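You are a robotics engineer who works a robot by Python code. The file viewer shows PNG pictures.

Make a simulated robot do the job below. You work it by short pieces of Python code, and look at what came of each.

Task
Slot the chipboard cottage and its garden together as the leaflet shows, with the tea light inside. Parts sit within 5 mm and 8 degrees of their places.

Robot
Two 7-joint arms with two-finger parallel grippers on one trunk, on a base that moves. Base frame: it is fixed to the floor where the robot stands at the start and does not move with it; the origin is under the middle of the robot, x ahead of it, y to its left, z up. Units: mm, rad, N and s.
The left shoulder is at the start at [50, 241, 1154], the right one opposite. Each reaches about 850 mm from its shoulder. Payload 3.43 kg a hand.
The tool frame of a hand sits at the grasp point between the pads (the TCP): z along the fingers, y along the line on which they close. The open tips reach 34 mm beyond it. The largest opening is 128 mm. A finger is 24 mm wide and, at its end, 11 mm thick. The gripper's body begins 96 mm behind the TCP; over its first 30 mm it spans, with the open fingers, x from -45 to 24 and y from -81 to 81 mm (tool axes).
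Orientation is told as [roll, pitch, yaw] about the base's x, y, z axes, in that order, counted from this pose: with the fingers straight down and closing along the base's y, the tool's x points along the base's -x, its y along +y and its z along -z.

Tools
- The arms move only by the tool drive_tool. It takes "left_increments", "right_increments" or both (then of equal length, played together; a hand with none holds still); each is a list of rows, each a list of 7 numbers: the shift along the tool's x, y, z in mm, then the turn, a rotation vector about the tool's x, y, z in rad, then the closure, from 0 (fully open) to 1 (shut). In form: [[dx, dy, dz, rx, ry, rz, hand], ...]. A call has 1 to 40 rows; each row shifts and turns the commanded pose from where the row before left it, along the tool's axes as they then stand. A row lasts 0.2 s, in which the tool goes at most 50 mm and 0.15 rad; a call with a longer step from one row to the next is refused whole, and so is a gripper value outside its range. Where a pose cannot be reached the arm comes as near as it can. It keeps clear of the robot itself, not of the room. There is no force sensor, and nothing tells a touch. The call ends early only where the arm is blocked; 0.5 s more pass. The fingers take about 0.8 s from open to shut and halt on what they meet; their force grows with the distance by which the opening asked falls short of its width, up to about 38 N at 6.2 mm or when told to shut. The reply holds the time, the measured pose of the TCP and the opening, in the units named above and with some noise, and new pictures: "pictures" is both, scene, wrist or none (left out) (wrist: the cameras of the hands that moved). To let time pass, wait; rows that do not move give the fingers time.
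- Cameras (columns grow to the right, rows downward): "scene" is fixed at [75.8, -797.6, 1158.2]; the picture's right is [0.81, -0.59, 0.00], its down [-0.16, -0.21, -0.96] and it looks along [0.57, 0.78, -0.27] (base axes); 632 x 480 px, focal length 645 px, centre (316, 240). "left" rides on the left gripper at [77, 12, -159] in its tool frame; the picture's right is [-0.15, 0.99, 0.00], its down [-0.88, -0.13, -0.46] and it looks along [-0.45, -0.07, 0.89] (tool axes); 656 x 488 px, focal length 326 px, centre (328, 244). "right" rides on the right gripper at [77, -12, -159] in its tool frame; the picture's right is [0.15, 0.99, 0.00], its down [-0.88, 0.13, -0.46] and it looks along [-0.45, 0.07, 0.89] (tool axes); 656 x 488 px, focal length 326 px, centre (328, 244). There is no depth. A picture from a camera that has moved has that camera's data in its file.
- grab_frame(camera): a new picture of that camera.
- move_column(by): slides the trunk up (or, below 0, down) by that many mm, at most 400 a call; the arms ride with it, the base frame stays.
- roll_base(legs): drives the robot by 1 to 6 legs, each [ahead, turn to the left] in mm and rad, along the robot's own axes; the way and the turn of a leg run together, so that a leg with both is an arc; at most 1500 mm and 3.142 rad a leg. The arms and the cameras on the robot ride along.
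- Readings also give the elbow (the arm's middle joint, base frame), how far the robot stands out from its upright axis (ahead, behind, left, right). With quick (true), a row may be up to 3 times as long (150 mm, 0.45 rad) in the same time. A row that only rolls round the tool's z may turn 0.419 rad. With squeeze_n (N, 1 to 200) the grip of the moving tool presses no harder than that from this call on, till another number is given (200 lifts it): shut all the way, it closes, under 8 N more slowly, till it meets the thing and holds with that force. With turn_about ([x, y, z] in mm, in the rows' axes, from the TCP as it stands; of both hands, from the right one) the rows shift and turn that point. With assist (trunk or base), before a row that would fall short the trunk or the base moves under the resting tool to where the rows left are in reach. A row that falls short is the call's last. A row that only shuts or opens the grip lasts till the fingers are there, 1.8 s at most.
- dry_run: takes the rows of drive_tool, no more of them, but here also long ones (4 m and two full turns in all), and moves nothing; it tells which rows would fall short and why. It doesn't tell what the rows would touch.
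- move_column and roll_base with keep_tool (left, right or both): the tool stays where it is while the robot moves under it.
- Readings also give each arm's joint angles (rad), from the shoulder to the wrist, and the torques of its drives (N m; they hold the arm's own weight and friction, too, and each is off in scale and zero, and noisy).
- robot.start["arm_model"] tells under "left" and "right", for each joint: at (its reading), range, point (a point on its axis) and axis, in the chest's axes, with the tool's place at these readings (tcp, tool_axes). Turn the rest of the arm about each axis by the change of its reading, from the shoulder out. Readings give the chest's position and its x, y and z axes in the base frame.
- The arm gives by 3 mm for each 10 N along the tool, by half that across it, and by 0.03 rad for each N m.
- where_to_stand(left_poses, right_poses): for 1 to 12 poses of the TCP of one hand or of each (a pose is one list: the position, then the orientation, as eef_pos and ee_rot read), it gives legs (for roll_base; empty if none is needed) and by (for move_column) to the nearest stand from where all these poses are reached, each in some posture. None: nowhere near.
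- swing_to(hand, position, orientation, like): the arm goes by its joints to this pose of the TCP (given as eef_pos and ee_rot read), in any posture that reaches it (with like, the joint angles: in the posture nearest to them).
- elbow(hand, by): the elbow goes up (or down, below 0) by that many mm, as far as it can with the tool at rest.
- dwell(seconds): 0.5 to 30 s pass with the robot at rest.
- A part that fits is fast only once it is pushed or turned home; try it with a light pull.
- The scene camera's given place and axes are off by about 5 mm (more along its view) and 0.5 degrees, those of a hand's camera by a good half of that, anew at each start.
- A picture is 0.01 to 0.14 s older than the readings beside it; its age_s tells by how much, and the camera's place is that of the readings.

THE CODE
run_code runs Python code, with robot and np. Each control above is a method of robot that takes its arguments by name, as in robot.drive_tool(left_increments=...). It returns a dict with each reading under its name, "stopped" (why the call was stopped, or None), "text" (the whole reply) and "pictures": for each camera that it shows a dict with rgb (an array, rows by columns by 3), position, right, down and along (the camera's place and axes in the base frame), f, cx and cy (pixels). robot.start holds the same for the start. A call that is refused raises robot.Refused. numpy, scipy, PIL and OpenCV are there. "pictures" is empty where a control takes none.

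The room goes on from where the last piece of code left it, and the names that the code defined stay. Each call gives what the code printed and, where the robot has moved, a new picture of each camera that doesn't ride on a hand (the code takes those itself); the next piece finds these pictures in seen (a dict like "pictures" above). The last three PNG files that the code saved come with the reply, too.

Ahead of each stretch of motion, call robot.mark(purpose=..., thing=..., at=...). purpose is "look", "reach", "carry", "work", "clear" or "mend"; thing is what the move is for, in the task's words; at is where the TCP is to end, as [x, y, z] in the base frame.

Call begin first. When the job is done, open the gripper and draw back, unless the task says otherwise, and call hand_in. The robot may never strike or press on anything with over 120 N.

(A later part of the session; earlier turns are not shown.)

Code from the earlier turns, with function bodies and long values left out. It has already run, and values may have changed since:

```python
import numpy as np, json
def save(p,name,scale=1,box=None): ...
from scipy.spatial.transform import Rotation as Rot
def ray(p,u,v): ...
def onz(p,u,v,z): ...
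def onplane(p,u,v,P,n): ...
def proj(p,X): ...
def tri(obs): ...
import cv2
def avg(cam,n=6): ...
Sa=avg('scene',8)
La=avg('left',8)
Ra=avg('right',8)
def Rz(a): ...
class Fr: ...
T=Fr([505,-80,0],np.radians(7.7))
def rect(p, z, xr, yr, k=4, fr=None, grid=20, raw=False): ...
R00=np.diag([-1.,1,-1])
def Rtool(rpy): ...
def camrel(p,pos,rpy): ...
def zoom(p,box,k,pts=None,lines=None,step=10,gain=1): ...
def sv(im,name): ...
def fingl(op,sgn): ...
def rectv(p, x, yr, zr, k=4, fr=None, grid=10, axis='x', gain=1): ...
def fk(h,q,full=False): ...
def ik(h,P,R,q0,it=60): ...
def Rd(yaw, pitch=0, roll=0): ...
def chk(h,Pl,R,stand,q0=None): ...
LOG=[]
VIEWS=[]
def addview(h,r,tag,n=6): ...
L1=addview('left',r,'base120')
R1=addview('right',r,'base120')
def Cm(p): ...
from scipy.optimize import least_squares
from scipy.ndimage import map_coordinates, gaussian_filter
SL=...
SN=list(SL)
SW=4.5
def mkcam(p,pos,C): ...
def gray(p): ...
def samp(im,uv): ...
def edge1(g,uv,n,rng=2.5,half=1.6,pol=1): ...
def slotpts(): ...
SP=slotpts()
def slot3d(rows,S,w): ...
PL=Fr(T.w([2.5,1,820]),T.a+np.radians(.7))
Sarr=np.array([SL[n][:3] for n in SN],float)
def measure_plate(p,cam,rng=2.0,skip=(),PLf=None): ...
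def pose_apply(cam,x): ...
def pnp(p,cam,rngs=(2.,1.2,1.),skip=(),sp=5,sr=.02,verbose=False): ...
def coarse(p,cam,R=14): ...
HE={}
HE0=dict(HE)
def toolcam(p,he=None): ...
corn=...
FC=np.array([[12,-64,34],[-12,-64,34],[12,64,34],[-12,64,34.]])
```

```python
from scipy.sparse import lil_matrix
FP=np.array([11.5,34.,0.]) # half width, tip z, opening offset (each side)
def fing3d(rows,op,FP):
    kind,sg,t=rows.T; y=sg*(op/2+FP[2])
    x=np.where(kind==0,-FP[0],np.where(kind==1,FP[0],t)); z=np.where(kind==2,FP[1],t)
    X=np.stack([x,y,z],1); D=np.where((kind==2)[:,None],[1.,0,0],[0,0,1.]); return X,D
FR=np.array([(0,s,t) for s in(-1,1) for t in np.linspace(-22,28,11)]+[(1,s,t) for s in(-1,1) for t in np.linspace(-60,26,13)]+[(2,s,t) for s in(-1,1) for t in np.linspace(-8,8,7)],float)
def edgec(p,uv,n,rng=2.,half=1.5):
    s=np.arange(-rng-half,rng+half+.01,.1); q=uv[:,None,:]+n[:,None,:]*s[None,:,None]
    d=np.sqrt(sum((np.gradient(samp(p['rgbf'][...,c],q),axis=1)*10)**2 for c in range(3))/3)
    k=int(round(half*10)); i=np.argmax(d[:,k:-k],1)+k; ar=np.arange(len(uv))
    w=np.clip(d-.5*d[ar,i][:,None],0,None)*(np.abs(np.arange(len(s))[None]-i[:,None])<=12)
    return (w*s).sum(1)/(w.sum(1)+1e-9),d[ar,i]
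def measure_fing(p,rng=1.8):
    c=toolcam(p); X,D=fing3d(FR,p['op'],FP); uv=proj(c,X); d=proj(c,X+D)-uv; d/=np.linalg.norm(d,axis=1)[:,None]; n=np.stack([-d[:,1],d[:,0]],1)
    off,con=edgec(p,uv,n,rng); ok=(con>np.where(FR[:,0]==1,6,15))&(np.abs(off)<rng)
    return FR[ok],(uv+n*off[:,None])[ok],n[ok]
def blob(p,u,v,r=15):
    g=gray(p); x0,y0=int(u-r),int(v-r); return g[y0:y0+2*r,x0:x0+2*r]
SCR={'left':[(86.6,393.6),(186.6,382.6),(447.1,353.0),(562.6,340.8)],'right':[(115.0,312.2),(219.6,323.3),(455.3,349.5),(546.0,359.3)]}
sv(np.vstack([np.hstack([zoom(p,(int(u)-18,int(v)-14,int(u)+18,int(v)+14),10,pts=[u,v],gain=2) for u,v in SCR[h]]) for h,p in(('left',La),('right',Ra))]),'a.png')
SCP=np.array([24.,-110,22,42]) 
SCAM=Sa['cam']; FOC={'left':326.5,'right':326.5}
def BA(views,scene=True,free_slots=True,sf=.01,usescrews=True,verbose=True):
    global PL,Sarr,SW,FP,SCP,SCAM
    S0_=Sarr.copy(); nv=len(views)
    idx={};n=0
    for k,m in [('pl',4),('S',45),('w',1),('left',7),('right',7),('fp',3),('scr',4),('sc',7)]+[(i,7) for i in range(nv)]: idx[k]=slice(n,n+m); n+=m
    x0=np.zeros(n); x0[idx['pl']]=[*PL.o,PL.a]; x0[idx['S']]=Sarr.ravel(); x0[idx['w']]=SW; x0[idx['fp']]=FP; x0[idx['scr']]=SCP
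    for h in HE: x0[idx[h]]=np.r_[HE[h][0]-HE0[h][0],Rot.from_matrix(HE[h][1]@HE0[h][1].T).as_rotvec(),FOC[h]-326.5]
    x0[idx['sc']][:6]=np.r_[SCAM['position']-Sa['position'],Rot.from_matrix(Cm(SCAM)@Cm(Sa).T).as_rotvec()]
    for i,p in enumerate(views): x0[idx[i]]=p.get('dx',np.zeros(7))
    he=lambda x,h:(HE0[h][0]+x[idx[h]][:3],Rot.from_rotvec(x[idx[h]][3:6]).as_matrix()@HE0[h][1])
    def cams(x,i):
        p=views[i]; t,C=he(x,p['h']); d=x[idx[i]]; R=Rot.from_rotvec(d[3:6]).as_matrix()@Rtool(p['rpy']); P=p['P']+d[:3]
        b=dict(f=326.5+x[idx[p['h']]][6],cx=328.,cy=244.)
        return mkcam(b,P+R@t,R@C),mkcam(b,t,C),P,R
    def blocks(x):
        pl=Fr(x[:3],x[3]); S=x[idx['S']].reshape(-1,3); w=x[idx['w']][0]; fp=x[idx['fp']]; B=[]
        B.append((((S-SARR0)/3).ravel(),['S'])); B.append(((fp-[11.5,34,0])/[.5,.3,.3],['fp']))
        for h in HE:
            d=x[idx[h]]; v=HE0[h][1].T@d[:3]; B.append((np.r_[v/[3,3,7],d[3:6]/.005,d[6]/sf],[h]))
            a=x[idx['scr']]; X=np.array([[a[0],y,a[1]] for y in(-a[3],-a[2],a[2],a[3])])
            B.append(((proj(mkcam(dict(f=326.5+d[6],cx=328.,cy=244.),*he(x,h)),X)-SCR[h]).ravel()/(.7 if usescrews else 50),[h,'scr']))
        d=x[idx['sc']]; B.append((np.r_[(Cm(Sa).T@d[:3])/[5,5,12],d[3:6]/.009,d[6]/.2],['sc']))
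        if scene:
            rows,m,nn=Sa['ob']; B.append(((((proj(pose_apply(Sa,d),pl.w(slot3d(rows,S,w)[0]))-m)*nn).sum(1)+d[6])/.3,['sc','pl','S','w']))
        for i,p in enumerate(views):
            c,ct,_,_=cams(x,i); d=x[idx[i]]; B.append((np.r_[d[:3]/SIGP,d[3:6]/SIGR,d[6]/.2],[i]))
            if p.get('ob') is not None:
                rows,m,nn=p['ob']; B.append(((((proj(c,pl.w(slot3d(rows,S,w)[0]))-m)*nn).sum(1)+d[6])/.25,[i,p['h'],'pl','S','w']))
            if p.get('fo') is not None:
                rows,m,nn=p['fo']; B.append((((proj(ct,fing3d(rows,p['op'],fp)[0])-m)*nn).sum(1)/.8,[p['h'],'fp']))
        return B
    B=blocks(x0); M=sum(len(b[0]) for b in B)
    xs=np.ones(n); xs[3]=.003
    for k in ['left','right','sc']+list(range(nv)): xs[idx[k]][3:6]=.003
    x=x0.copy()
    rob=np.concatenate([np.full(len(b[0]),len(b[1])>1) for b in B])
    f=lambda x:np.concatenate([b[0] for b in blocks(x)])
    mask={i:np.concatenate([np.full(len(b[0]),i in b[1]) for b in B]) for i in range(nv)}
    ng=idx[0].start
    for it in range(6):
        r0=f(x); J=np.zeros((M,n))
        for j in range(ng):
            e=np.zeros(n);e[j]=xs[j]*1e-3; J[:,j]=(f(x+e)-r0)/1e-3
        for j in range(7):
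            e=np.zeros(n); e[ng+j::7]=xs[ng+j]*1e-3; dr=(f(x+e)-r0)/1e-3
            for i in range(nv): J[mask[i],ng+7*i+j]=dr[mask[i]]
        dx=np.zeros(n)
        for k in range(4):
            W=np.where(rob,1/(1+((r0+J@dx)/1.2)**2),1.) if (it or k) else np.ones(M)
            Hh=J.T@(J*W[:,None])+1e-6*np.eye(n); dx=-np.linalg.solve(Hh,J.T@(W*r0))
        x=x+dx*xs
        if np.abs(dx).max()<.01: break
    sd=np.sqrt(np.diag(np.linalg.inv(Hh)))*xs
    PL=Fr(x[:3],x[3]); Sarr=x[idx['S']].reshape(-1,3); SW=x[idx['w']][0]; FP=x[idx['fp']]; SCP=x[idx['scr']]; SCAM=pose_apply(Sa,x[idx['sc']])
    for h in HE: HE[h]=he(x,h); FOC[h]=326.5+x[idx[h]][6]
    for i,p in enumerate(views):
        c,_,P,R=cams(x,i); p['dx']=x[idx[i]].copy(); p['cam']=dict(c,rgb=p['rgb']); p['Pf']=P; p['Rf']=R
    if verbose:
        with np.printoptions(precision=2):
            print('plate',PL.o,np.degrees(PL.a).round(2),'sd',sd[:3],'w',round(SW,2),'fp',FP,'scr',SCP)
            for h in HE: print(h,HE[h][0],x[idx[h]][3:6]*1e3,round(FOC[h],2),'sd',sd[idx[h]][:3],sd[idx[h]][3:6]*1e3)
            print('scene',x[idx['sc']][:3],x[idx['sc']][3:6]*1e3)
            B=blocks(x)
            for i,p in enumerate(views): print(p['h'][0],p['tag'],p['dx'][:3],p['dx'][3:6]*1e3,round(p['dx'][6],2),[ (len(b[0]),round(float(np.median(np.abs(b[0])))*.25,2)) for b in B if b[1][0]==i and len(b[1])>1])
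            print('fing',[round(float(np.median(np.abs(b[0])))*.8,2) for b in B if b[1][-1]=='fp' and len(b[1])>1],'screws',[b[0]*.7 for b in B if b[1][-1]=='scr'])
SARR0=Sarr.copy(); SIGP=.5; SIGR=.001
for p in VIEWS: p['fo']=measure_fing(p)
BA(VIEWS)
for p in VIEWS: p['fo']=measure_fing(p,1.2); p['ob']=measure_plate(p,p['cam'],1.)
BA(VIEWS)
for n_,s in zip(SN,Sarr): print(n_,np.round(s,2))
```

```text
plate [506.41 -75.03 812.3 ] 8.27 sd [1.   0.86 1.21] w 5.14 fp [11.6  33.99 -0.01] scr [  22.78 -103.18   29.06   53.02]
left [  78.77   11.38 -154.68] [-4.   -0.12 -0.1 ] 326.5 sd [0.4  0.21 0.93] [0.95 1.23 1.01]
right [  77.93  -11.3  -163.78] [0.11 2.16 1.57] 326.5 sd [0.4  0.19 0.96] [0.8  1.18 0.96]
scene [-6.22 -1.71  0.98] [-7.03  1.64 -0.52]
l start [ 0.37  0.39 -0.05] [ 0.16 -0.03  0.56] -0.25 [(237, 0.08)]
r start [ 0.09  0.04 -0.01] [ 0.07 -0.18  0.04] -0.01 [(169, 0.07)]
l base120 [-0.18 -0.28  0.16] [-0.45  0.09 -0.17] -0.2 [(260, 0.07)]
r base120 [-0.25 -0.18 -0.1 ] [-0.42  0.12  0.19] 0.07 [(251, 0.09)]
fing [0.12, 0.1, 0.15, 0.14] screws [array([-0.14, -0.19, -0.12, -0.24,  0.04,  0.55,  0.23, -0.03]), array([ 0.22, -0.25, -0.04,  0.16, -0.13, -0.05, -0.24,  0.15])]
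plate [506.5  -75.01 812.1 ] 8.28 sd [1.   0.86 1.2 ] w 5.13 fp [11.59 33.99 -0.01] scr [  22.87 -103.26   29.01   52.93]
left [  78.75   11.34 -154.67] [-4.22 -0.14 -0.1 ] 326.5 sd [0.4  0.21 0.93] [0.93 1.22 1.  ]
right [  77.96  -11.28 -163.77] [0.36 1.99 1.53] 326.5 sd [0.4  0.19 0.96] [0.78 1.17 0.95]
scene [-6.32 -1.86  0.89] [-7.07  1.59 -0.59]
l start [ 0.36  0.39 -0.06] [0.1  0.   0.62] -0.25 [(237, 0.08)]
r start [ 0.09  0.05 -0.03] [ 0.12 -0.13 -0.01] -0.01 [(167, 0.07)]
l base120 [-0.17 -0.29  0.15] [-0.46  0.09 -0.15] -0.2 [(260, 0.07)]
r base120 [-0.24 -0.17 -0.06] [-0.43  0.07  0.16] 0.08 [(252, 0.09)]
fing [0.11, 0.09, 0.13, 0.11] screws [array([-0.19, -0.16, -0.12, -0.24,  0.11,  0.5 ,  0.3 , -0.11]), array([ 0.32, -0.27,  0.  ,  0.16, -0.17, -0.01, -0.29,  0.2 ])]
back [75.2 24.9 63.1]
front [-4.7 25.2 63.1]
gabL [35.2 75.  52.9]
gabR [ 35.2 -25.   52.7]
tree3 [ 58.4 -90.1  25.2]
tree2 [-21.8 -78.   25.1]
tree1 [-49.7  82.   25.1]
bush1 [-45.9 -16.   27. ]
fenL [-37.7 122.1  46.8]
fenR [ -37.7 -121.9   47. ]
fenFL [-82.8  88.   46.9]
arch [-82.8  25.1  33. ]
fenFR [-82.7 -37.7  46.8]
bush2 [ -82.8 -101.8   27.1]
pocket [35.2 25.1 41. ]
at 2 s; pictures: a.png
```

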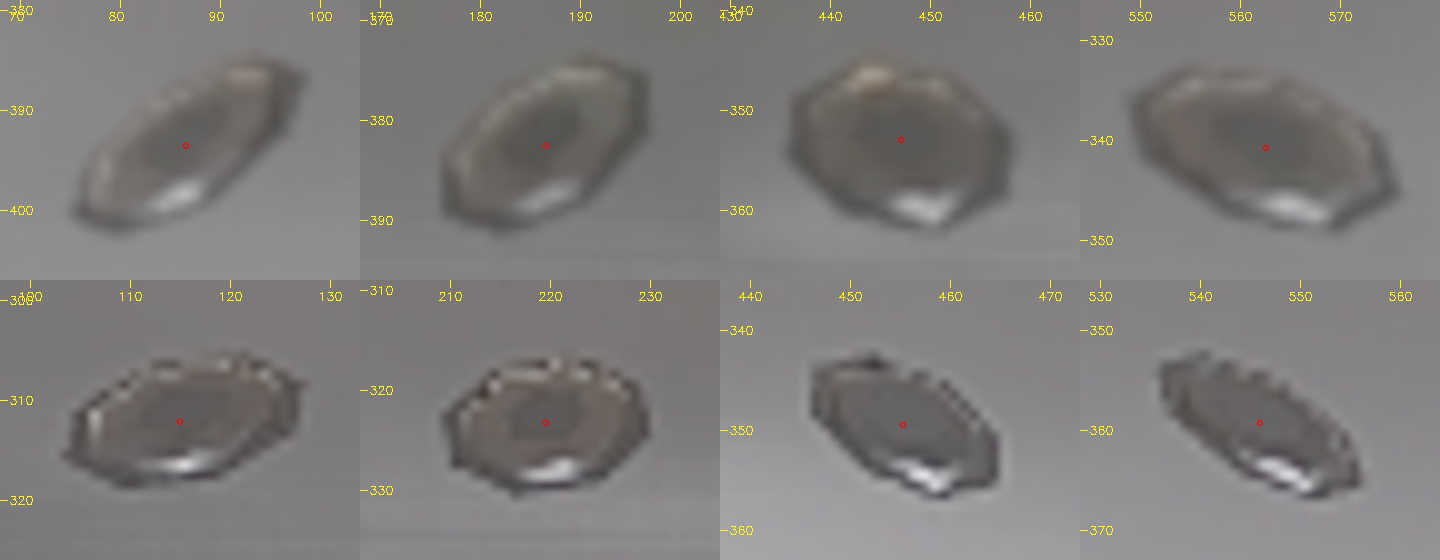

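```python
T=PL
Sc=dict(SCAM,rgb=Sa['rgb'])
cL0,cR0,cL1,cR1=[p['cam'] for p in VIEWS]
def circ(c,r,z,n=40):
    a=np.linspace(0,2*np.pi,n); return np.stack([c[0]+r*np.cos(a),c[1]+r*np.sin(a),np.full(n,z)],1)
X,e=tri([(cL1,348.6,300.0),(Sc,323.2,272.8)]); print('tea top',PL.l(X),e)
tea=PL.l(X)
ls=lambda c:[proj(c,PL.w(circ(tea,19,z))) for z in(tea[2],tea[2]-17)]
sv(np.hstack([zoom(cL1,(325,275,375,320),10,lines=ls(cL1)),zoom(Sc,(298,250,348,295),10,lines=ls(Sc)),zoom(cR1,(500,265,550,310),10,lines=ls(cR1))]),'a.png')
sq=lambda z:np.array([[15,5,z],[55,5,z],[55,45,z],[15,45,z],[15,5,z]])+[0,0,0]
ls=lambda c:[proj(c,PL.w(sq(z))) for z in(0,-6,-9)]
sv(np.hstack([zoom(Sc,(245,285,300,320),12,lines=ls(Sc),gain=1.8),zoom(cR1,(495,195,550,230),12,lines=ls(cR1),gain=1.8)]),'b.png')
sv(np.hstack([rect(c,0,(-110,260),(170,360),2.6,grid=20) for c in(cL1,cR0,Sc)]),'c.png')
```

```text
tea top [181.8  65.4   3.7] [array([ 0., -0.]), array([ 0., -0.])]
at 2 s; pictures: a.png, b.png, c.png
```

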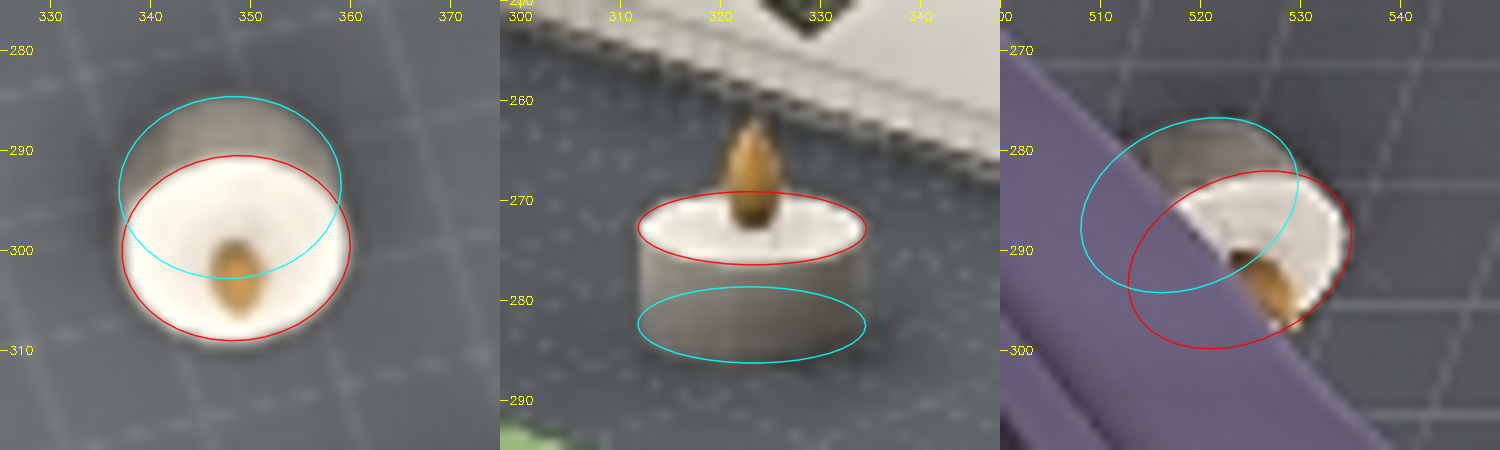

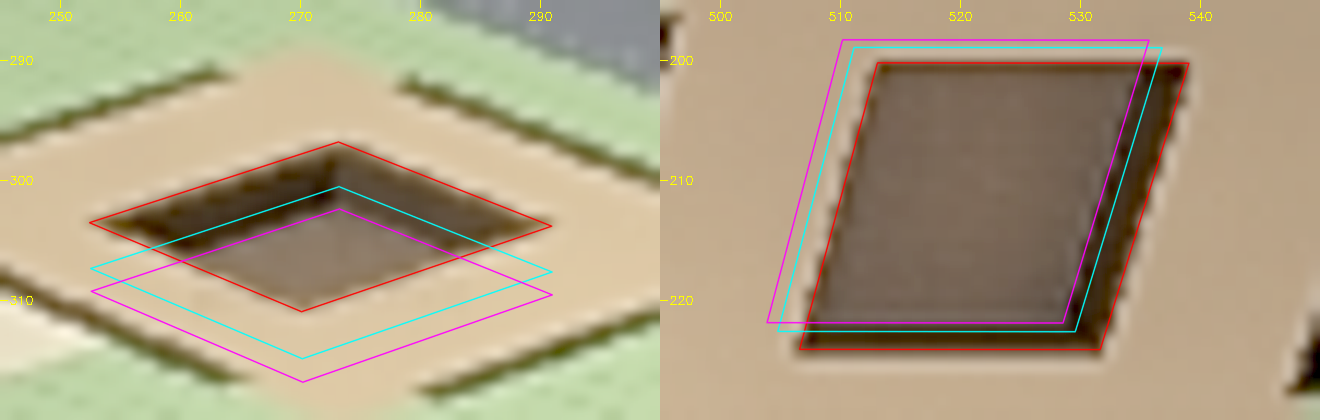

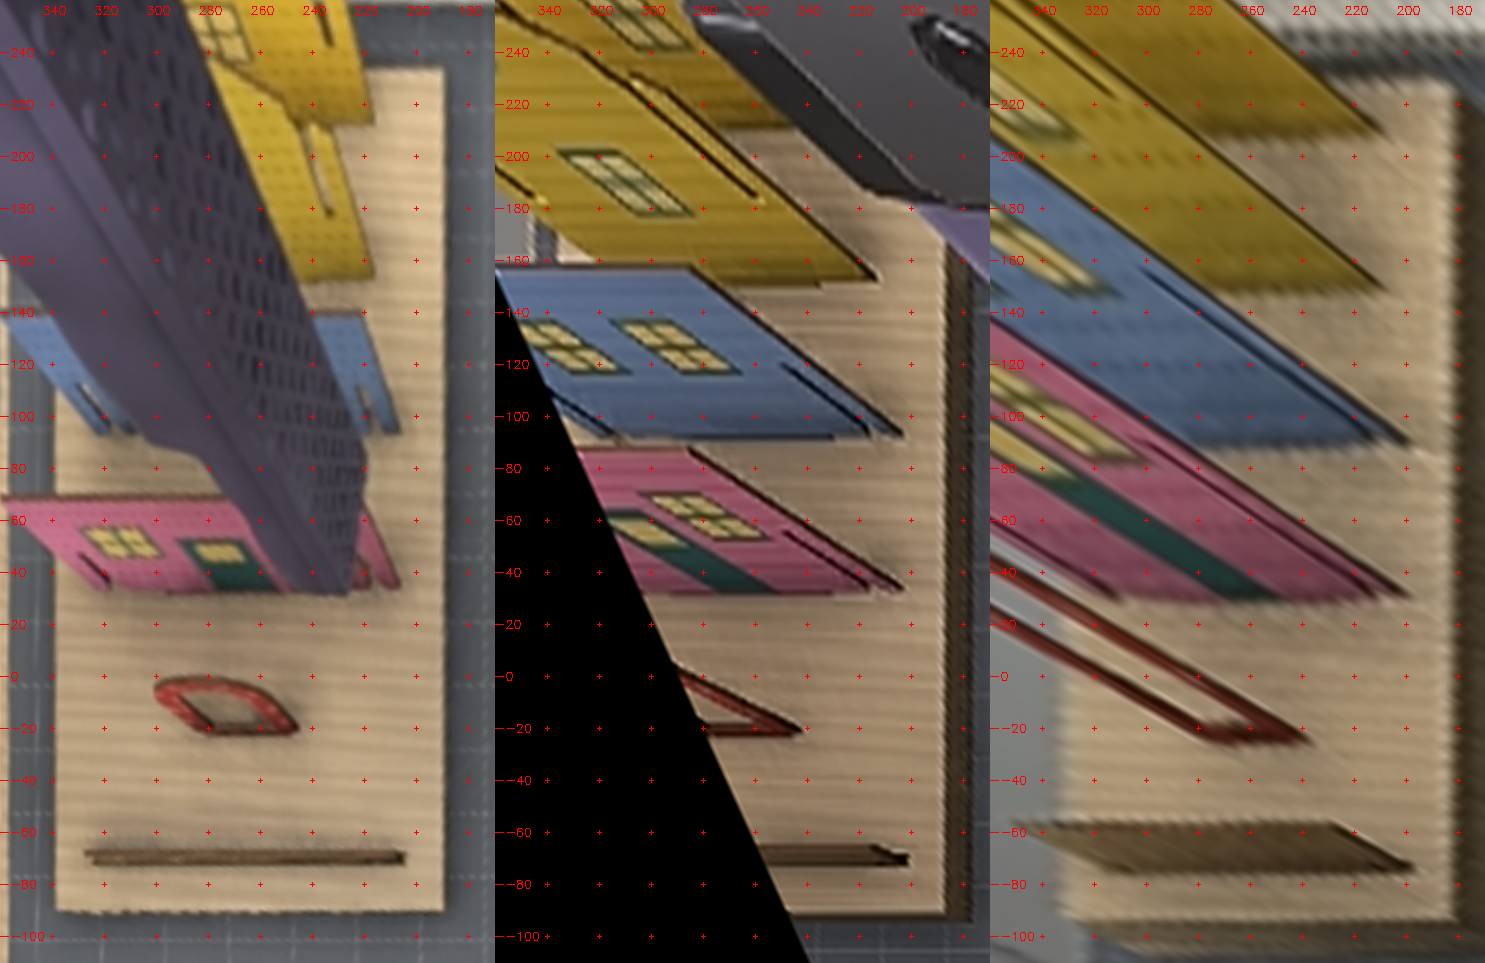

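```python
from scipy.spatial.transform import Slerp
CMD={}
for p in VIEWS[2:4]: CMD[p['h']]=[p['Pf'].copy(),p['Rf'].copy(),128.]
def Rp(yaw,pitch=0,roll=0):
    return Rz(PL.a)@Rot.from_euler('y',-pitch,degrees=True).as_matrix()@Rot.from_euler('x',roll,degrees=True).as_matrix()@Rz(np.radians(yaw))@R00
def W(P,R=None,op=None,v=45,r=25): return dict(P=np.array(P,float),R=R,op=op,v=v,r=r)
def plan(start,wps,acc=16,wmax=.145):
    """way points in the world; R and op, where given, are reached at that way point (spread over the way since the last given)."""
    Ps=[start[0]]+[w['P'] for w in wps]; n=len(wps)
    seg=[max(np.linalg.norm(Ps[i+1]-Ps[i]),1e-3) for i in range(n)]; cs=np.r_[0,np.cumsum(seg)]
    s=np.unique(np.concatenate([np.linspace(cs[i],cs[i+1],200) for i in range(n)]))
    lin=lambda s:np.stack([np.interp(s,cs,[p[k] for p in Ps]) for k in range(3)],-1)
    P=lin(s)
    for i in range(1,n):
        r=min(wps[i-1]['r'],seg[i-1]*(.5 if i>1 else .9),seg[i]*(.5 if i<n-1 else .9))
        if r>0:
            m=np.abs(s-cs[i])<r; t=((s[m]-cs[i]+r)/(2*r))[:,None]; P[m]=(1-t)**2*lin(cs[i]-r)+2*t*(1-t)*Ps[i]+t**2*lin(cs[i]+r)
    ks=[0]+[cs[i+1] for i in range(n) if wps[i]['R'] is not None]; Rs=[start[1]]+[w['R'] for w in wps if w['R'] is not None]
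    if ks[-1]<cs[-1]: ks.append(cs[-1]);Rs.append(Rs[-1])
    sl=Slerp(ks,Rot.from_matrix(Rs)); R=sl(np.clip(s,0,cs[-1]))
    ko=[0]+[cs[i+1] for i in range(n) if wps[i]['op'] is not None]; O=[start[2]]+[w['op'] for w in wps if w['op'] is not None]
    dP=np.linalg.norm(np.diff(P,axis=0),axis=1); dR=(R[:-1].inv()*R[1:]).magnitude()
    d=np.maximum(np.maximum(dP,dR*45/wmax),1e-9); vs=np.array([w['v'] for w in wps])[np.clip(np.searchsorted(cs,(s[1:]+s[:-1])/2)-1,0,n-1)]
    v=np.minimum(45,vs*d/np.maximum(dP,1e-9)); v=np.r_[v[0],np.minimum(v[1:],v[:-1]),v[-1]].astype(float); v[0]=min(v[0],5); v[-1]=min(v[-1],2.5)
    for i in range(len(d)): v[i+1]=min(v[i+1],np.sqrt(v[i]**2+2*acc*d[i]))
    for i in range(len(d)-1,-1,-1): v[i]=min(v[i],np.sqrt(v[i+1]**2+2*acc*d[i]))
    t=np.r_[0,np.cumsum(2*d/(v[1:]+v[:-1]))]; N=max(1,int(np.ceil(t[-1]-.02)))
    sk=np.interp(np.linspace(0,t[-1],N+1)[1:],t,s)
    Pk=np.stack([np.interp(sk,s,P[:,k]) for k in range(3)],1); Rk=sl(np.clip(sk,0,cs[-1])).as_matrix(); Ok=np.interp(sk,ko,O)
    return [[Pk[i],Rk[i],Ok[i]] for i in range(N)]
def torows(start,poses):
    rows=[];P,R=start[0],start[1]
    for p,r,o in poses:
        rows.append([*(R.T@(p-P)),*Rot.from_matrix(R.T@r).as_rotvec(),float(np.clip(1-o/128,0,1))]); P,R=p,r
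    return [[float(x) for x in r] for r in rows]
def seq(h,*parts):
    """parts: lists of way points, or a number: a row that only sets the opening"""
    cur=CMD[h]; out=[]
    for pt in parts:
        out+= [[cur[0],cur[1],float(pt)]] if np.isscalar(pt) else plan(cur,pt); cur=out[-1]
    return out
def mkargs(poses):
    N=max(len(v) for v in poses.values())
    return {h+'_increments':torows(CMD[h],v+[v[-1]]*(N-len(v))) for h,v in poses.items()}
def dry(**poses):
    r=robot.dry_run(**mkargs(poses)); print({h:len(v) for h,v in poses.items()},r['text']); return r
def err(h,r):
    return Rz(-PL.a)@(np.array(r[h+'_eef_pos'])-CMD[h][0]),Rz(-PL.a)@Rot.from_matrix(Rtool(r[h+'_ee_rot'])@CMD[h][1].T).as_rotvec()*1e3
def run(tag,squeeze=None,view=True,**poses):
    kw=mkargs(poses)
    if squeeze: kw['squeeze_n']=squeeze
    r=robot.drive_tool(**kw); r['tag']=tag; LOG.append(r); out={}
    if r['stopped']: print('STOPPED',r['text'])
    for h,v in poses.items():
        CMD[h]=[v[-1][0].copy(),v[-1][1].copy(),v[-1][2]]; e=err(h,r); r[h+'_cmd']=CMD[h]
        print(tag,h,'t',r['t'],'rows',len(v),'at',PL.l(r[h+'_eef_pos']),'err',e[0],e[1],'op',r[h+'_opening'],'q',np.round(r[h+'_joint angles'],2).tolist(),'chest z',r['chest position'][2])
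        if view: out[h]=addview(h,r,tag); out[h]['cmd']=CMD[h]; out[h]['cam']=predcam(out[h])
    extra=[l for l in r['text'].split('\n') if not any(l.startswith(k) for k in('t:','left_','right_','trunk','robot x','stands','chest'))]
    if extra: print(extra)
    return out if len(out)!=1 else list(out.values())[0]
def predcam(p,P=None,R=None):
    t,C=HE[p['h']]; R=Rtool(p['rpy']) if R is None else R; P=p['P'] if P is None else P
    return mkcam(dict(f=FOC[p['h']],cx=328.,cy=244.,rgb=p['rgb']),P+R@t,R@C)
def L_(x,y,z): return PL.w([x,y,z])
ps=seq('left',[W(L_(150,68,170),r=80),W(L_(181.8,65.4,95),Rp(90),62,r=15),W(L_(181.8,65.4,65))])
dry(left=ps); print([np.round(PL.l(p[0])).tolist() for p in ps])
```

```text
{'left': 15} every row is in reach
[[-62.0, 102.0, 286.0], [-47.0, 100.0, 277.0], [-24.0, 96.0, 265.0], [1.0, 92.0, 251.0], [25.0, 88.0, 238.0], [49.0, 84.0, 225.0], [74.0, 80.0, 212.0], [98.0, 76.0, 198.0], [122.0, 73.0, 185.0], [143.0, 69.0, 168.0], [158.0, 67.0, 147.0], [170.0, 66.0, 122.0], [179.0, 66.0, 99.0], [182.0, 65.0, 75.0], [182.0, 65.0, 65.0]]
at 2 s; pictures: scene
```

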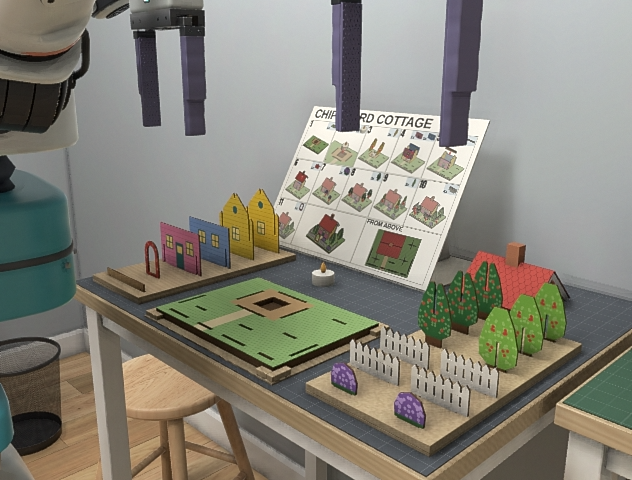

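```python
robot.mark(purpose='reach',thing='tea light',at=L_(181.8,65.4,30.5).tolist())
p=run('tea_pre',left=ps)
c,ob=pnp(p,p['cam'],(3,2,1.2,1),verbose=True,sp=1,sr=.002); p['ob']=ob; p['cam']=c; p['fo']=measure_fing(p)
ls=[proj(c,PL.w(circ(tea,19,z))) for z in(tea[2],tea[2]-17)]
sv(zoom(p,(0,0,656,488),2,lines=ls,step=50),'a.png')
```

```text
tea_pre left t 5.3 rows 15 at [181.9  65.4  65.2] err [0.1 0.  0.2] [ 3.  -2.  -0.3] op 66.0 q [1.59, 0.04, -1.77, 0.97, -1.44, 1.42, -0.52] chest z 1154.8
["left joints allow a turn about the tool's z of: [2.443, -3.491]"]
n 128 mad 0.156 x [ 1.9 -1.3  0. ] [-2.5 -1.   1.1] bias 0.08
at 5 s; pictures: scene, a.png
```

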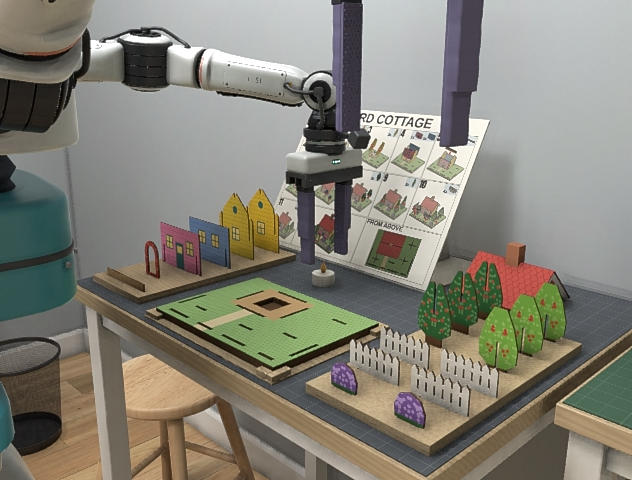

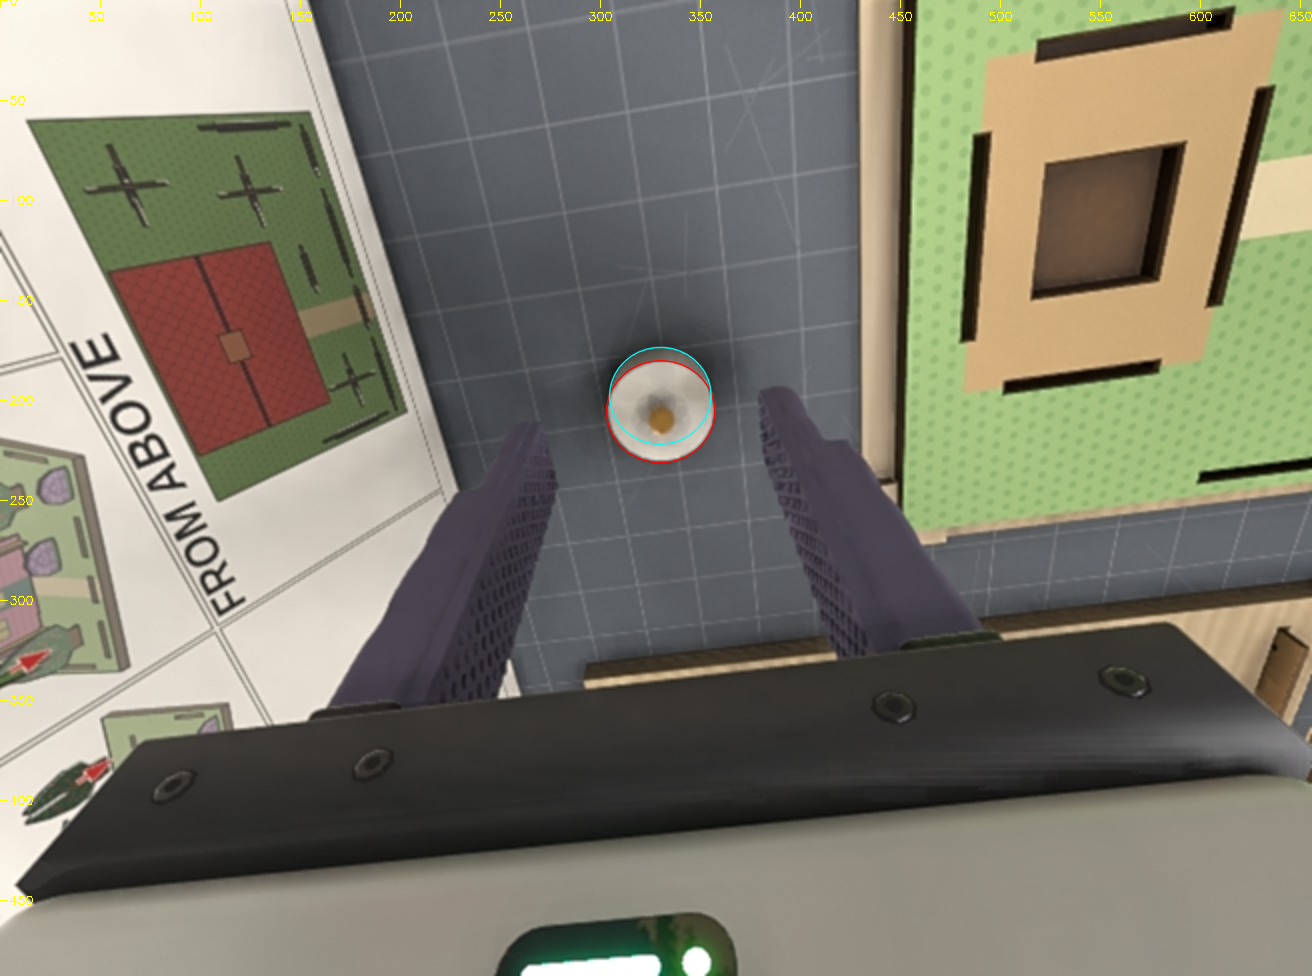

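```python
BA(VIEWS); T=PL
p['ob']=measure_plate(p,p['cam'],1.); p['fo']=measure_fing(p,1.5); BA(VIEWS); T=PL
Sc=dict(SCAM,rgb=Sa['rgb'])
def fitcirc(p,c0,r,z):
    a=np.linspace(0,2*np.pi,40)[:-1]; x=np.array([c0[0],c0[1],r])
    for it in range(2):
        F=lambda x:proj(p['cam'],PL.w(np.stack([x[0]+x[2]*np.cos(a),x[1]+x[2]*np.sin(a),np.full(len(a),z)],1)))
        uv=F(x); n=F(x+[0,0,.5])-uv; n/=np.linalg.norm(n,axis=1)[:,None]; off,c,lo,hi=edge1(gray(p),uv,n,2.5,pol=-1); m=uv+n*off[:,None]
        s=least_squares(lambda x:((F(x)-m)*n).sum(1),x,loss='cauchy',f_scale=.3); x=s.x
    return x,np.median(np.abs(s.fun))
for z in(3,3.7,4.5): print(z,fitcirc(p,tea,19,z),fitcirc(VIEWS[2],tea,19,z))
print(PL.l(p['Pf']))
```

```text
plate [505.22 -74.77 813.72] 8.31 sd [0.84 0.82 0.71] w 5.57 fp [11.65 34.    0.47] scr [  22.72 -104.05   29.34   53.54]
left [  79.18   11.45 -156.14] [-3.84  1.31 -0.71] 326.5 sd [0.23 0.16 0.55] [0.7  0.9  0.88]
right [  78.39  -11.5  -165.29] [0.05 2.81 0.72] 326.5 sd [0.23 0.16 0.56] [0.72 1.01 0.89]
scene [-6.55 -1.2   1.95] [-6.96  1.45  0.23]
l start [0.18 0.47 0.14] [ 0.13 -0.19  0.59] -0.37 [(237, 0.08)]
r start [ 0.03  0.26 -0.09] [ 0.18 -0.13  0.18] -0.13 [(167, 0.08)]
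l base120 [-0.31 -0.16  0.22] [-0.39  0.24 -0.12] -0.34 [(260, 0.08)]
r base120 [-0.33  0.23 -0.27] [-0.41  0.12  0.34] -0.06 [(252, 0.08)]
l tea_pre [ 0.47 -0.81 -0.01] [-0.24 -0.44  0.69] -0.22 [(128, 0.11)]
fing [0.16, 0.1, 0.18, 0.13, 0.3] screws [array([-0.16, -0.39, -0.11, -0.39,  0.12,  0.54,  0.32,  0.02]), array([ 0.32, -0.32,  0.08,  0.16, -0.08,  0.08, -0.26,  0.33])]
plate [505.22 -74.77 813.75] 8.3 sd [0.84 0.82 0.71] w 5.55 fp [11.66 34.    0.49] scr [  22.74 -104.09   29.35   53.55]
left [  79.21   11.45 -156.19] [-3.89  1.26 -0.71] 326.5 sd [0.23 0.16 0.55] [0.7  0.9  0.88]
right [  78.41  -11.49 -165.34] [0.06 2.8  0.76] 326.5 sd [0.24 0.16 0.56] [0.72 1.01 0.89]
scene [-6.6  -1.19  1.99] [-6.97  1.44  0.18]
l start [0.18 0.46 0.14] [ 0.13 -0.18  0.57] -0.36 [(237, 0.08)]
r start [ 0.03  0.26 -0.09] [ 0.18 -0.13  0.18] -0.12 [(167, 0.08)]
l base120 [-0.32 -0.17  0.21] [-0.4   0.24 -0.14] -0.34 [(260, 0.08)]
r base120 [-0.34  0.23 -0.27] [-0.42  0.12  0.33] -0.06 [(252, 0.08)]
l tea_pre [ 0.49 -0.8  -0.  ] [-0.18 -0.49  0.74] -0.21 [(127, 0.1)]
fing [0.16, 0.1, 0.18, 0.13, 0.25] screws [array([-0.16, -0.38, -0.11, -0.39,  0.12,  0.54,  0.31,  0.01]), array([ 0.32, -0.31,  0.07,  0.16, -0.08,  0.08, -0.26,  0.32])]
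3 (array([181.5,  65.4,  18.5]), np.float64(0.07996704222048165)) (array([182.1,  65.1,  18.8]), np.float64(0.06994559104299013))
3.7 (array([181.5,  65.1,  18.4]), np.float64(0.08073628644573735)) (array([181.6,  65.2,  18.8]), np.float64(0.06845689263378874))
4.5 (array([181.4,  64.8,  18.3]), np.float64(0.08103093972990666)) (array([181. ,  65.3,  18.8]), np.float64(0.06683288805469376))
[183.5  64.   63.5]
at 5 s; pictures: none, as the robot has not moved
```

```python
OFF={}
def setoff(p):
    OFF[p['h']]=(p['cmd'][0]-p['Pf'],p['cmd'][1]@p['Rf'].T)
def A(h,x,y,z): return PL.w([x,y,z])+OFF[h][0]
def AR(h,*a,**k): return OFF[h][1]@Rp(*a,**k)
setoff(p); h='left'
run('tea_grip',squeeze=15,view=False,left=seq(h,[W(A(h,181.5,65.1,30.7),AR(h,90),52,v=18)],0))
robot.mark(purpose='carry',thing='tea light',at=L_(35.2,25.1,36).tolist())
p=run('tea_over',left=seq(h,[W(A(h,181.5,65.1,80),r=30),W(A(h,35.2,25.1,80),r=25),W(A(h,35.2,25.1,50),v=20)]))
c,ob=pnp(p,p['cam'],(3,2,1.2,1),verbose=True,sp=1,sr=.002,skip=('pocket',)); p['ob']=ob; p['cam']=c
sv(zoom(p,(0,0,656,488),2,step=50),'a.png')
```

```text
tea_grip left t 7.7 rows 4 at [181.4  66.2  31.9] err [0.4 0.2 1.3] [-0.2  1.5 -1.2] op 35.3 q [1.54, 0.05, -1.79, 0.97, -1.47, 1.37, -0.52] chest z 1154.9
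["left joints allow a turn about the tool's z of: [2.443, -3.491]"]
tea_over left t 9.8 rows 8 at [34.  25.4 49.5] err [-0.7 -0.5 -0.4] [ 1.8  1.5 -1.2] op 35.2 q [1.64, 0.07, -1.81, 1.53, -1.49, 1.33, 0.01] chest z 1153.5
["left joints allow a turn about the tool's z of: [2.967, -2.967]"]
n 168 mad 0.138 x [1.3 1.6 0.2] [-2.2  3.5  2.1] bias -0.19
at 10 s; pictures: scene, a.png
```

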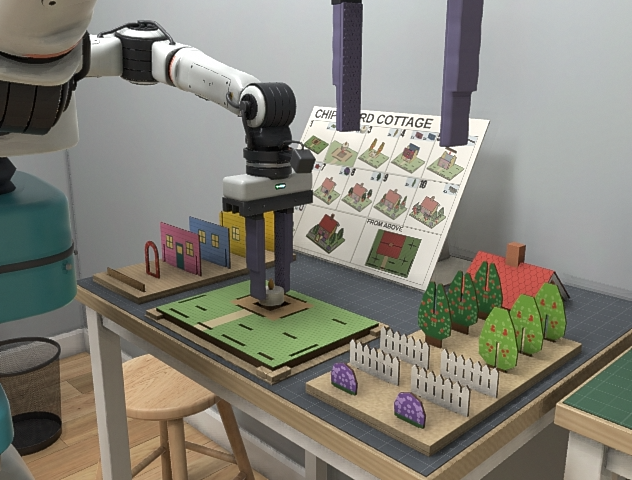

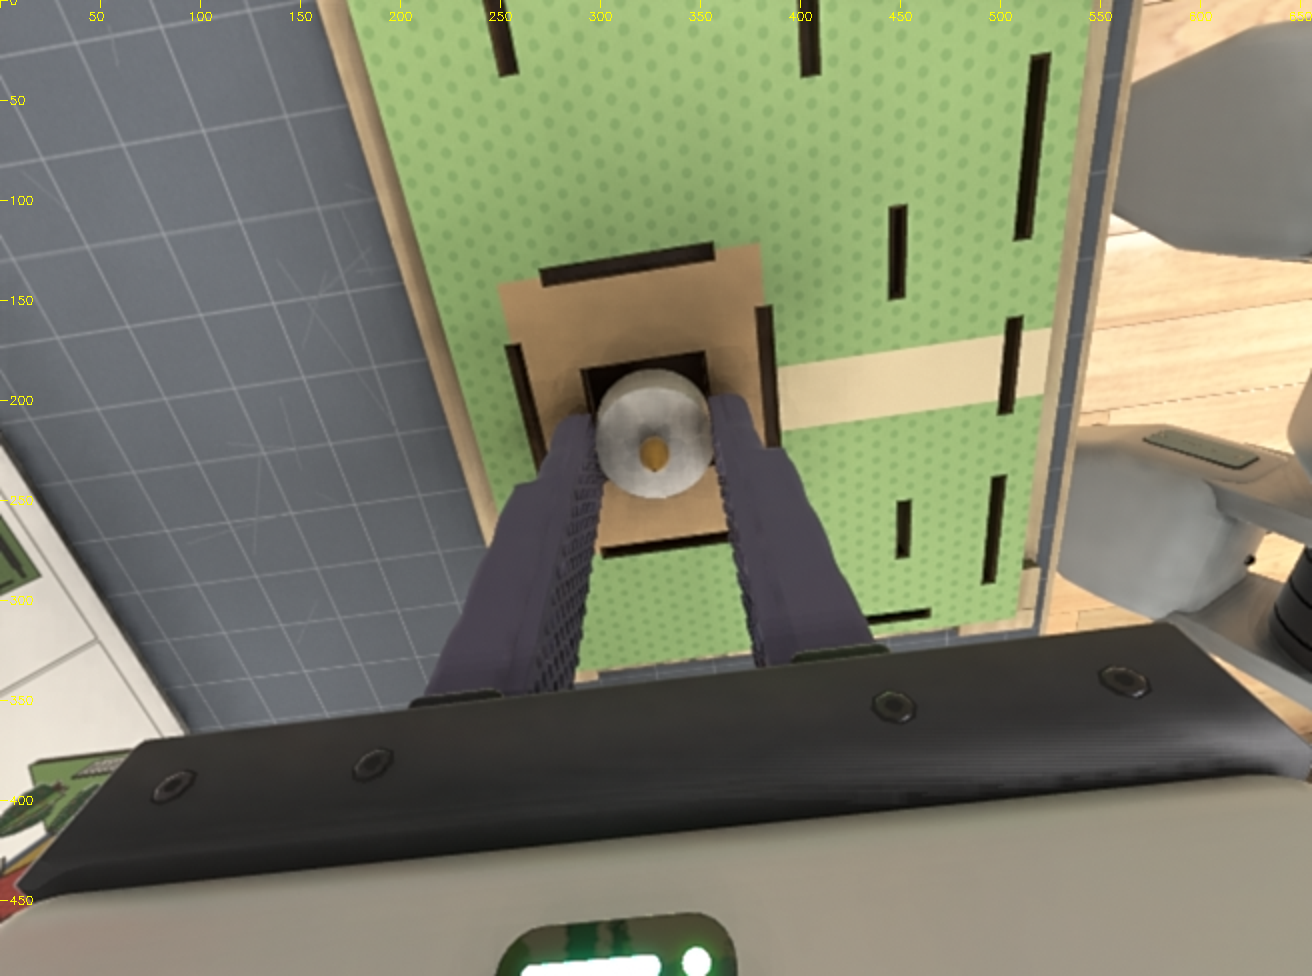

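```python
import inspect
def BA(views,scene=True,sf=.01,verbose=True,last=99):
    global PL,Sarr,SW,FP,SCP,SCAM,T,Sc
    nv=len(views); K=8
    idx={};n=0
    for k,m in [('pl',4),('S',45),('w',1),('left',7),('right',7),('fp',3),('scr',4),('sc',7)]+[(i,K) for i in range(nv)]: idx[k]=slice(n,n+m); n+=m
    x0=np.zeros(n); x0[idx['pl']]=[*PL.o,PL.a]; x0[idx['S']]=Sarr.ravel(); x0[idx['w']]=SW; x0[idx['fp']]=FP; x0[idx['scr']]=SCP
    for h in HE: x0[idx[h]]=np.r_[HE[h][0]-HE0[h][0],Rot.from_matrix(HE[h][1]@HE0[h][1].T).as_rotvec(),FOC[h]-326.5]
    x0[idx['sc']][:6]=np.r_[SCAM['position']-Sa['position'],Rot.from_matrix(Cm(SCAM)@Cm(Sa).T).as_rotvec()]
    for i,p in enumerate(views):
        d=p.get('dx',np.zeros(K)); x0[idx[i]][:len(d)]=d
    he=lambda x,h:(HE0[h][0]+x[idx[h]][:3],Rot.from_rotvec(x[idx[h]][3:6]).as_matrix()@HE0[h][1])
    RT=[Rtool(p['rpy']) for p in views]
    def cams(x,i,hes):
        p=views[i]; t,C=hes[p['h']]; d=x[idx[i]]; R=Rot.from_rotvec(d[3:6]).as_matrix()@RT[i]; P=p['P']+d[:3]
        b=dict(f=326.5+x[idx[p['h']]][6],cx=328.,cy=244.)
        return mkcam(b,P+R@t,R@C),mkcam(b,t,C),P,R
    def blocks(x):
        pl=Fr(x[:3],x[3]); S=x[idx['S']].reshape(-1,3); w=x[idx['w']][0]; fp=x[idx['fp']]; B=[]; hes={h:he(x,h) for h in HE}
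        B.append((((S-SARR0)/[SSIG,SSIG,3]).ravel(),['S'])); B.append(((fp-[11.5,34,0])/[.5,.3,.5],['fp']))
        for h in HE:
            d=x[idx[h]]; v=HE0[h][1].T@d[:3]; B.append((np.r_[v/[3,3,7],d[3:6]/.005,d[6]/sf],[h]))
            a=x[idx['scr']]; X=np.array([[a[0],y,a[1]] for y in(-a[3],-a[2],a[2],a[3])])
            B.append(((proj(mkcam(dict(f=326.5+d[6],cx=328.,cy=244.),*hes[h]),X)-SCR[h]).ravel()/.7,[h,'scr']))
        d=x[idx['sc']]; B.append((np.r_[(Cm(Sa).T@d[:3])/[5,5,12],d[3:6]/.009,d[6]/.2],['sc']))
        if scene:
            rows,m,nn=Sa['ob']; B.append(((((proj(pose_apply(Sa,d),pl.w(slot3d(rows,S,w)[0]))-m)*nn).sum(1)+d[6])/.3,['sc','pl','S','w']))
        for i,p in enumerate(views):
            c,ct,_,_=cams(x,i,hes); d=x[idx[i]]; B.append((np.r_[d[:3]/SIGP,d[3:6]/SIGR,d[6]/.3,d[7]/.5],[i]))
            if p.get('ob') is not None and len(p['ob'][0]):
                rows,m,nn=p['ob']; B.append(((((proj(c,pl.w(slot3d(rows,S,w)[0]))-m)*nn).sum(1)+d[6])/.25,[i,p['h'],'pl','S','w']))
            if p.get('fo') is not None:
                rows,m,nn=p['fo']; B.append((((proj(ct,fing3d(rows,p['op']+d[7],fp)[0])-m)*nn).sum(1)/1.0,[i,p['h'],'fp']))
        return B
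    B=blocks(x0); M=sum(len(b[0]) for b in B)
    xs=np.ones(n); xs[3]=.003
    for k in ['left','right','sc']+list(range(nv)): xs[idx[k]][3:6]=.003
    x=x0.copy()
    rob=np.concatenate([np.full(len(b[0]),len(b[1])>1) for b in B])
    f=lambda x:np.concatenate([b[0] for b in blocks(x)])
    mask={i:np.concatenate([np.full(len(b[0]),i in b[1]) for b in B]) for i in range(nv)}
    ng=idx[0].start
    for it in range(5):
        r0=f(x); J=np.zeros((M,n))
        for j in range(ng):
            e=np.zeros(n);e[j]=xs[j]*1e-3; J[:,j]=(f(x+e)-r0)/1e-3
        for j in range(K):
            e=np.zeros(n); e[ng+j::K]=xs[ng+j]*1e-3; dr=(f(x+e)-r0)/1e-3
            for i in range(nv): J[mask[i],ng+K*i+j]=dr[mask[i]]
        dx=np.zeros(n)
        for k in range(5):
            Wt=np.where(rob,1/(1+((r0+J@dx)/1.2)**2),1.) if (it or k) else np.ones(M)
            Hh=J.T@(J*Wt[:,None])+1e-6*np.eye(n); dx=-np.linalg.solve(Hh,J.T@(Wt*r0))
        x=x+dx*xs
        if np.abs(dx).max()<.03: break
    sd=np.sqrt(np.diag(np.linalg.inv(Hh)))*xs
    PL=Fr(x[:3],x[3]); T=PL; Sarr=x[idx['S']].reshape(-1,3); SW=x[idx['w']][0]; FP=x[idx['fp']]; SCP=x[idx['scr']]; SCAM=pose_apply(Sa,x[idx['sc']]); Sc=dict(SCAM,rgb=Sa['rgb'])
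    for h in HE: HE[h]=he(x,h); FOC[h]=326.5+x[idx[h]][6]
    for i,p in enumerate(views):
        c,_,P,R=cams(x,i,HE); p['dx']=x[idx[i]].copy(); p['cam']=dict(c,rgb=p['rgb']); p['Pf']=P; p['Rf']=R
    if verbose:
        with np.printoptions(precision=2):
            print('plate',PL.o,np.degrees(PL.a).round(2),'sd',sd[:3],'w',round(SW,2),'fp',FP,'scr',SCP)
            for h in HE: print(h,HE[h][0],x[idx[h]][3:6]*1e3,round(FOC[h],2),'sd',sd[idx[h]][:3],sd[idx[h]][3:6]*1e3)
            B=blocks(x)
            for i,p in list(enumerate(views))[-last:]: print(p['h'][0],p['tag'],p['dx'][:3],p['dx'][3:6]*1e3,p['dx'][6:],[ (len(b[0]),round(float(np.median(np.abs(b[0])))*(.25 if len(b[1])>3 else 1),2)) for b in B if b[1][0]==i and len(b[1])>1])
SSIG=.3
SARR0=np.array([[75,25,63],[-5,25,63],[35,75,53],[35,-25,53],[58,-90,25],[-22,-78,25],[-50,82,25],[-46,-16,27],[-38,122,47],[-38,-122,47],[-83,88,47],[-83,25,33],[-83,-38,47],[-83,-102,27],[35,25,41]],float)
BA(VIEWS)
p['ob']=measure_plate(p,p['cam'],1.,skip=('pocket',)); BA(VIEWS)
with np.printoptions(precision=2): print(Sarr.T)
BA(VIEWS,sf=3); BA(VIEWS,verbose=False)
print('tcp',PL.l(p['Pf']),[fitcirc(p,[35,25],18.5,z) for z in(22,23,24)])
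```

```text
plate [505.28 -74.88 813.65] 8.31 sd [0.3  0.27 0.85] w 5.89 fp [11.66 34.    0.49] scr [  22.97 -104.48   29.22   53.32]
left [  79.22   11.33 -156.44] [-4.33  1.95 -1.24] 326.5 sd [0.33 0.16 0.81] [0.65 0.73 0.93]
right [  78.34  -11.44 -165.43] [0.31 3.02 0.76] 326.5 sd [0.35 0.16 0.86] [0.74 0.99 0.93]
l start [0.15 0.21 0.23] [-0.04 -0.27  0.11] [-0.46  0.22] [(237, 0.09), (52, 0.18)]
r start [-0.09  0.05 -0.08] [0.28 0.02 0.23] [-0.22 -0.1 ] [(167, 0.08), (61, 0.11)]
l base120 [-0.25 -0.42  0.19] [-0.54  0.17 -0.66] [-0.46  0.22] [(260, 0.07), (50, 0.17)]
r base120 [-0.5  -0.05 -0.19] [-0.36  0.13  0.31] [-0.17 -0.15] [(252, 0.08), (61, 0.1)]
l tea_pre [ 0.47 -0.79 -0.11] [-0.27 -0.66  0.63] [-0.47  0.05] [(127, 0.09), (44, 0.26)]
l tea_over [ 0.26  0.99 -0.05] [-0.1   0.96  0.86] [-0.44  0.  ] [(168, 0.12)]
plate [505.28 -74.87 813.64] 8.31 sd [0.3  0.27 0.85] w 5.89 fp [11.66 34.    0.49] scr [  22.96 -104.47   29.22   53.32]
left [  79.22   11.33 -156.43] [-4.34  1.99 -1.24] 326.5 sd [0.33 0.16 0.81] [0.65 0.73 0.93]
right [  78.33  -11.44 -165.42] [0.31 3.04 0.76] 326.5 sd [0.35 0.16 0.86] [0.74 0.99 0.93]
l start [0.16 0.21 0.23] [-0.04 -0.28  0.11] [-0.46  0.22] [(237, 0.09), (52, 0.18)]
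r start [-0.1   0.04 -0.08] [0.28 0.02 0.23] [-0.22 -0.1 ] [(167, 0.08), (61, 0.11)]
l base120 [-0.24 -0.42  0.19] [-0.53  0.17 -0.67] [-0.46  0.22] [(260, 0.07), (50, 0.17)]
r base120 [-0.5  -0.05 -0.19] [-0.36  0.13  0.31] [-0.17 -0.15] [(252, 0.08), (61, 0.1)]
l tea_pre [ 0.46 -0.79 -0.11] [-0.25 -0.66  0.63] [-0.47  0.06] [(127, 0.09), (44, 0.26)]
l tea_over [ 0.26  0.99 -0.05] [-0.14  0.96  0.88] [-0.44  0.  ] [(168, 0.11)]
[[  74.93   -4.98   35.02   34.96   57.91  -22.04  -49.99  -46.04  -38.01  -37.91  -82.95  -82.95  -82.95  -82.97   34.98]
 [  24.94   25.06   74.97  -25.    -90.09  -78.01   81.94  -16.04  122.01 -121.94   87.93   25.07  -37.91 -101.93   25.  ]
 [  63.61   63.69   53.65   53.56   25.88   25.84   25.68   27.7    47.56   47.7    47.51   33.6    47.54   27.83   41.61]]
plate [505.17 -74.84 813.48] 8.31 sd [0.32 0.28 0.87] w 5.89 fp [11.63 34.    0.43] scr [  23.   -104.29   29.1    53.1 ]
left [  78.96   11.28 -155.96] [-4.47  2.34 -1.29] 325.99 sd [0.41 0.17 0.93] [0.66 0.79 0.93]
right [  78.06  -11.35 -164.86] [0.58 3.25 0.9 ] 325.87 sd [0.42 0.2  0.99] [0.84 1.01 0.97]
l start [0.18 0.2  0.14] [-0.   -0.25  0.16] [-0.46  0.2 ] [(237, 0.09), (52, 0.17)]
r start [-0.07  0.08 -0.15] [0.17 0.08 0.2 ] [-0.22 -0.12] [(167, 0.08), (61, 0.12)]
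l base120 [-0.22 -0.42  0.13] [-0.47  0.12 -0.62] [-0.46  0.2 ] [(260, 0.07), (50, 0.16)]
r base120 [-0.45 -0.04 -0.21] [-0.46  0.14  0.33] [-0.17 -0.17] [(252, 0.08), (61, 0.11)]
l tea_pre [ 0.43 -0.8   0.02] [-0.31 -0.69  0.56] [-0.47  0.1 ] [(127, 0.09), (44, 0.25)]
l tea_over [0.17 0.97 0.07] [-0.19  0.86  0.78] [-0.44  0.  ] [(168, 0.11)]
tcp [34.4 26.5 49.5] [(array([34.1, 25.3, 18.2]), np.float64(0.1368005056227152)), (array([34.1, 24.8, 18.1]), np.float64(0.13241146535622753)), (array([34. , 24.4, 18. ]), np.float64(0.1241414888046973))]
at 10 s; pictures: none, as the robot has not moved
```

```python
setoff(p); h='left'
q=run('tea_set',left=seq(h,[W(A(h,35.3,26.5,36.2),AR(h,90),v=8)]))
c,ob=pnp(q,q['cam'],(3,2,1.2,1),verbose=True,sp=1,sr=.002,skip=('pocket',)); q['ob']=ob; q['cam']=c
def tcp_from(p):
    t,C=HE[p['h']]; R=Cm(p['cam'])@C.T; p['Rf']=R; p['Pf']=p['cam']['position']-R@t; return PL.l(p['Pf'])
print(tcp_from(q),[fitcirc(q,[35,25],18.5,z) for z in(9,10)])
sv(zoom(q,(230,130,430,330),5),'a.png')
```

```text
tea_set left t 10.4 rows 2 at [35.9 25.2 38.3] err [ 0.3 -0.8  1.7] [ 0.8 -3.5 -1.2] op 35.0 q [1.62, 0.06, -1.83, 1.52, -1.51, 1.32, 0.02] chest z 1153.6
["left joints allow a turn about the tool's z of: [2.967, -2.967]"]
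n 163 mad 0.093 x [-0.7  0.2 -0.3] [-0.2 -1.8 -0.5] bias -0.41
[35.6 25.5 38. ] [(array([36. , 24.9, 18.5]), np.float64(0.19288325289400124)), (array([35.9, 24.5, 18.4]), np.float64(0.19284783886509865))]
at 10 s; pictures: scene, a.png
```

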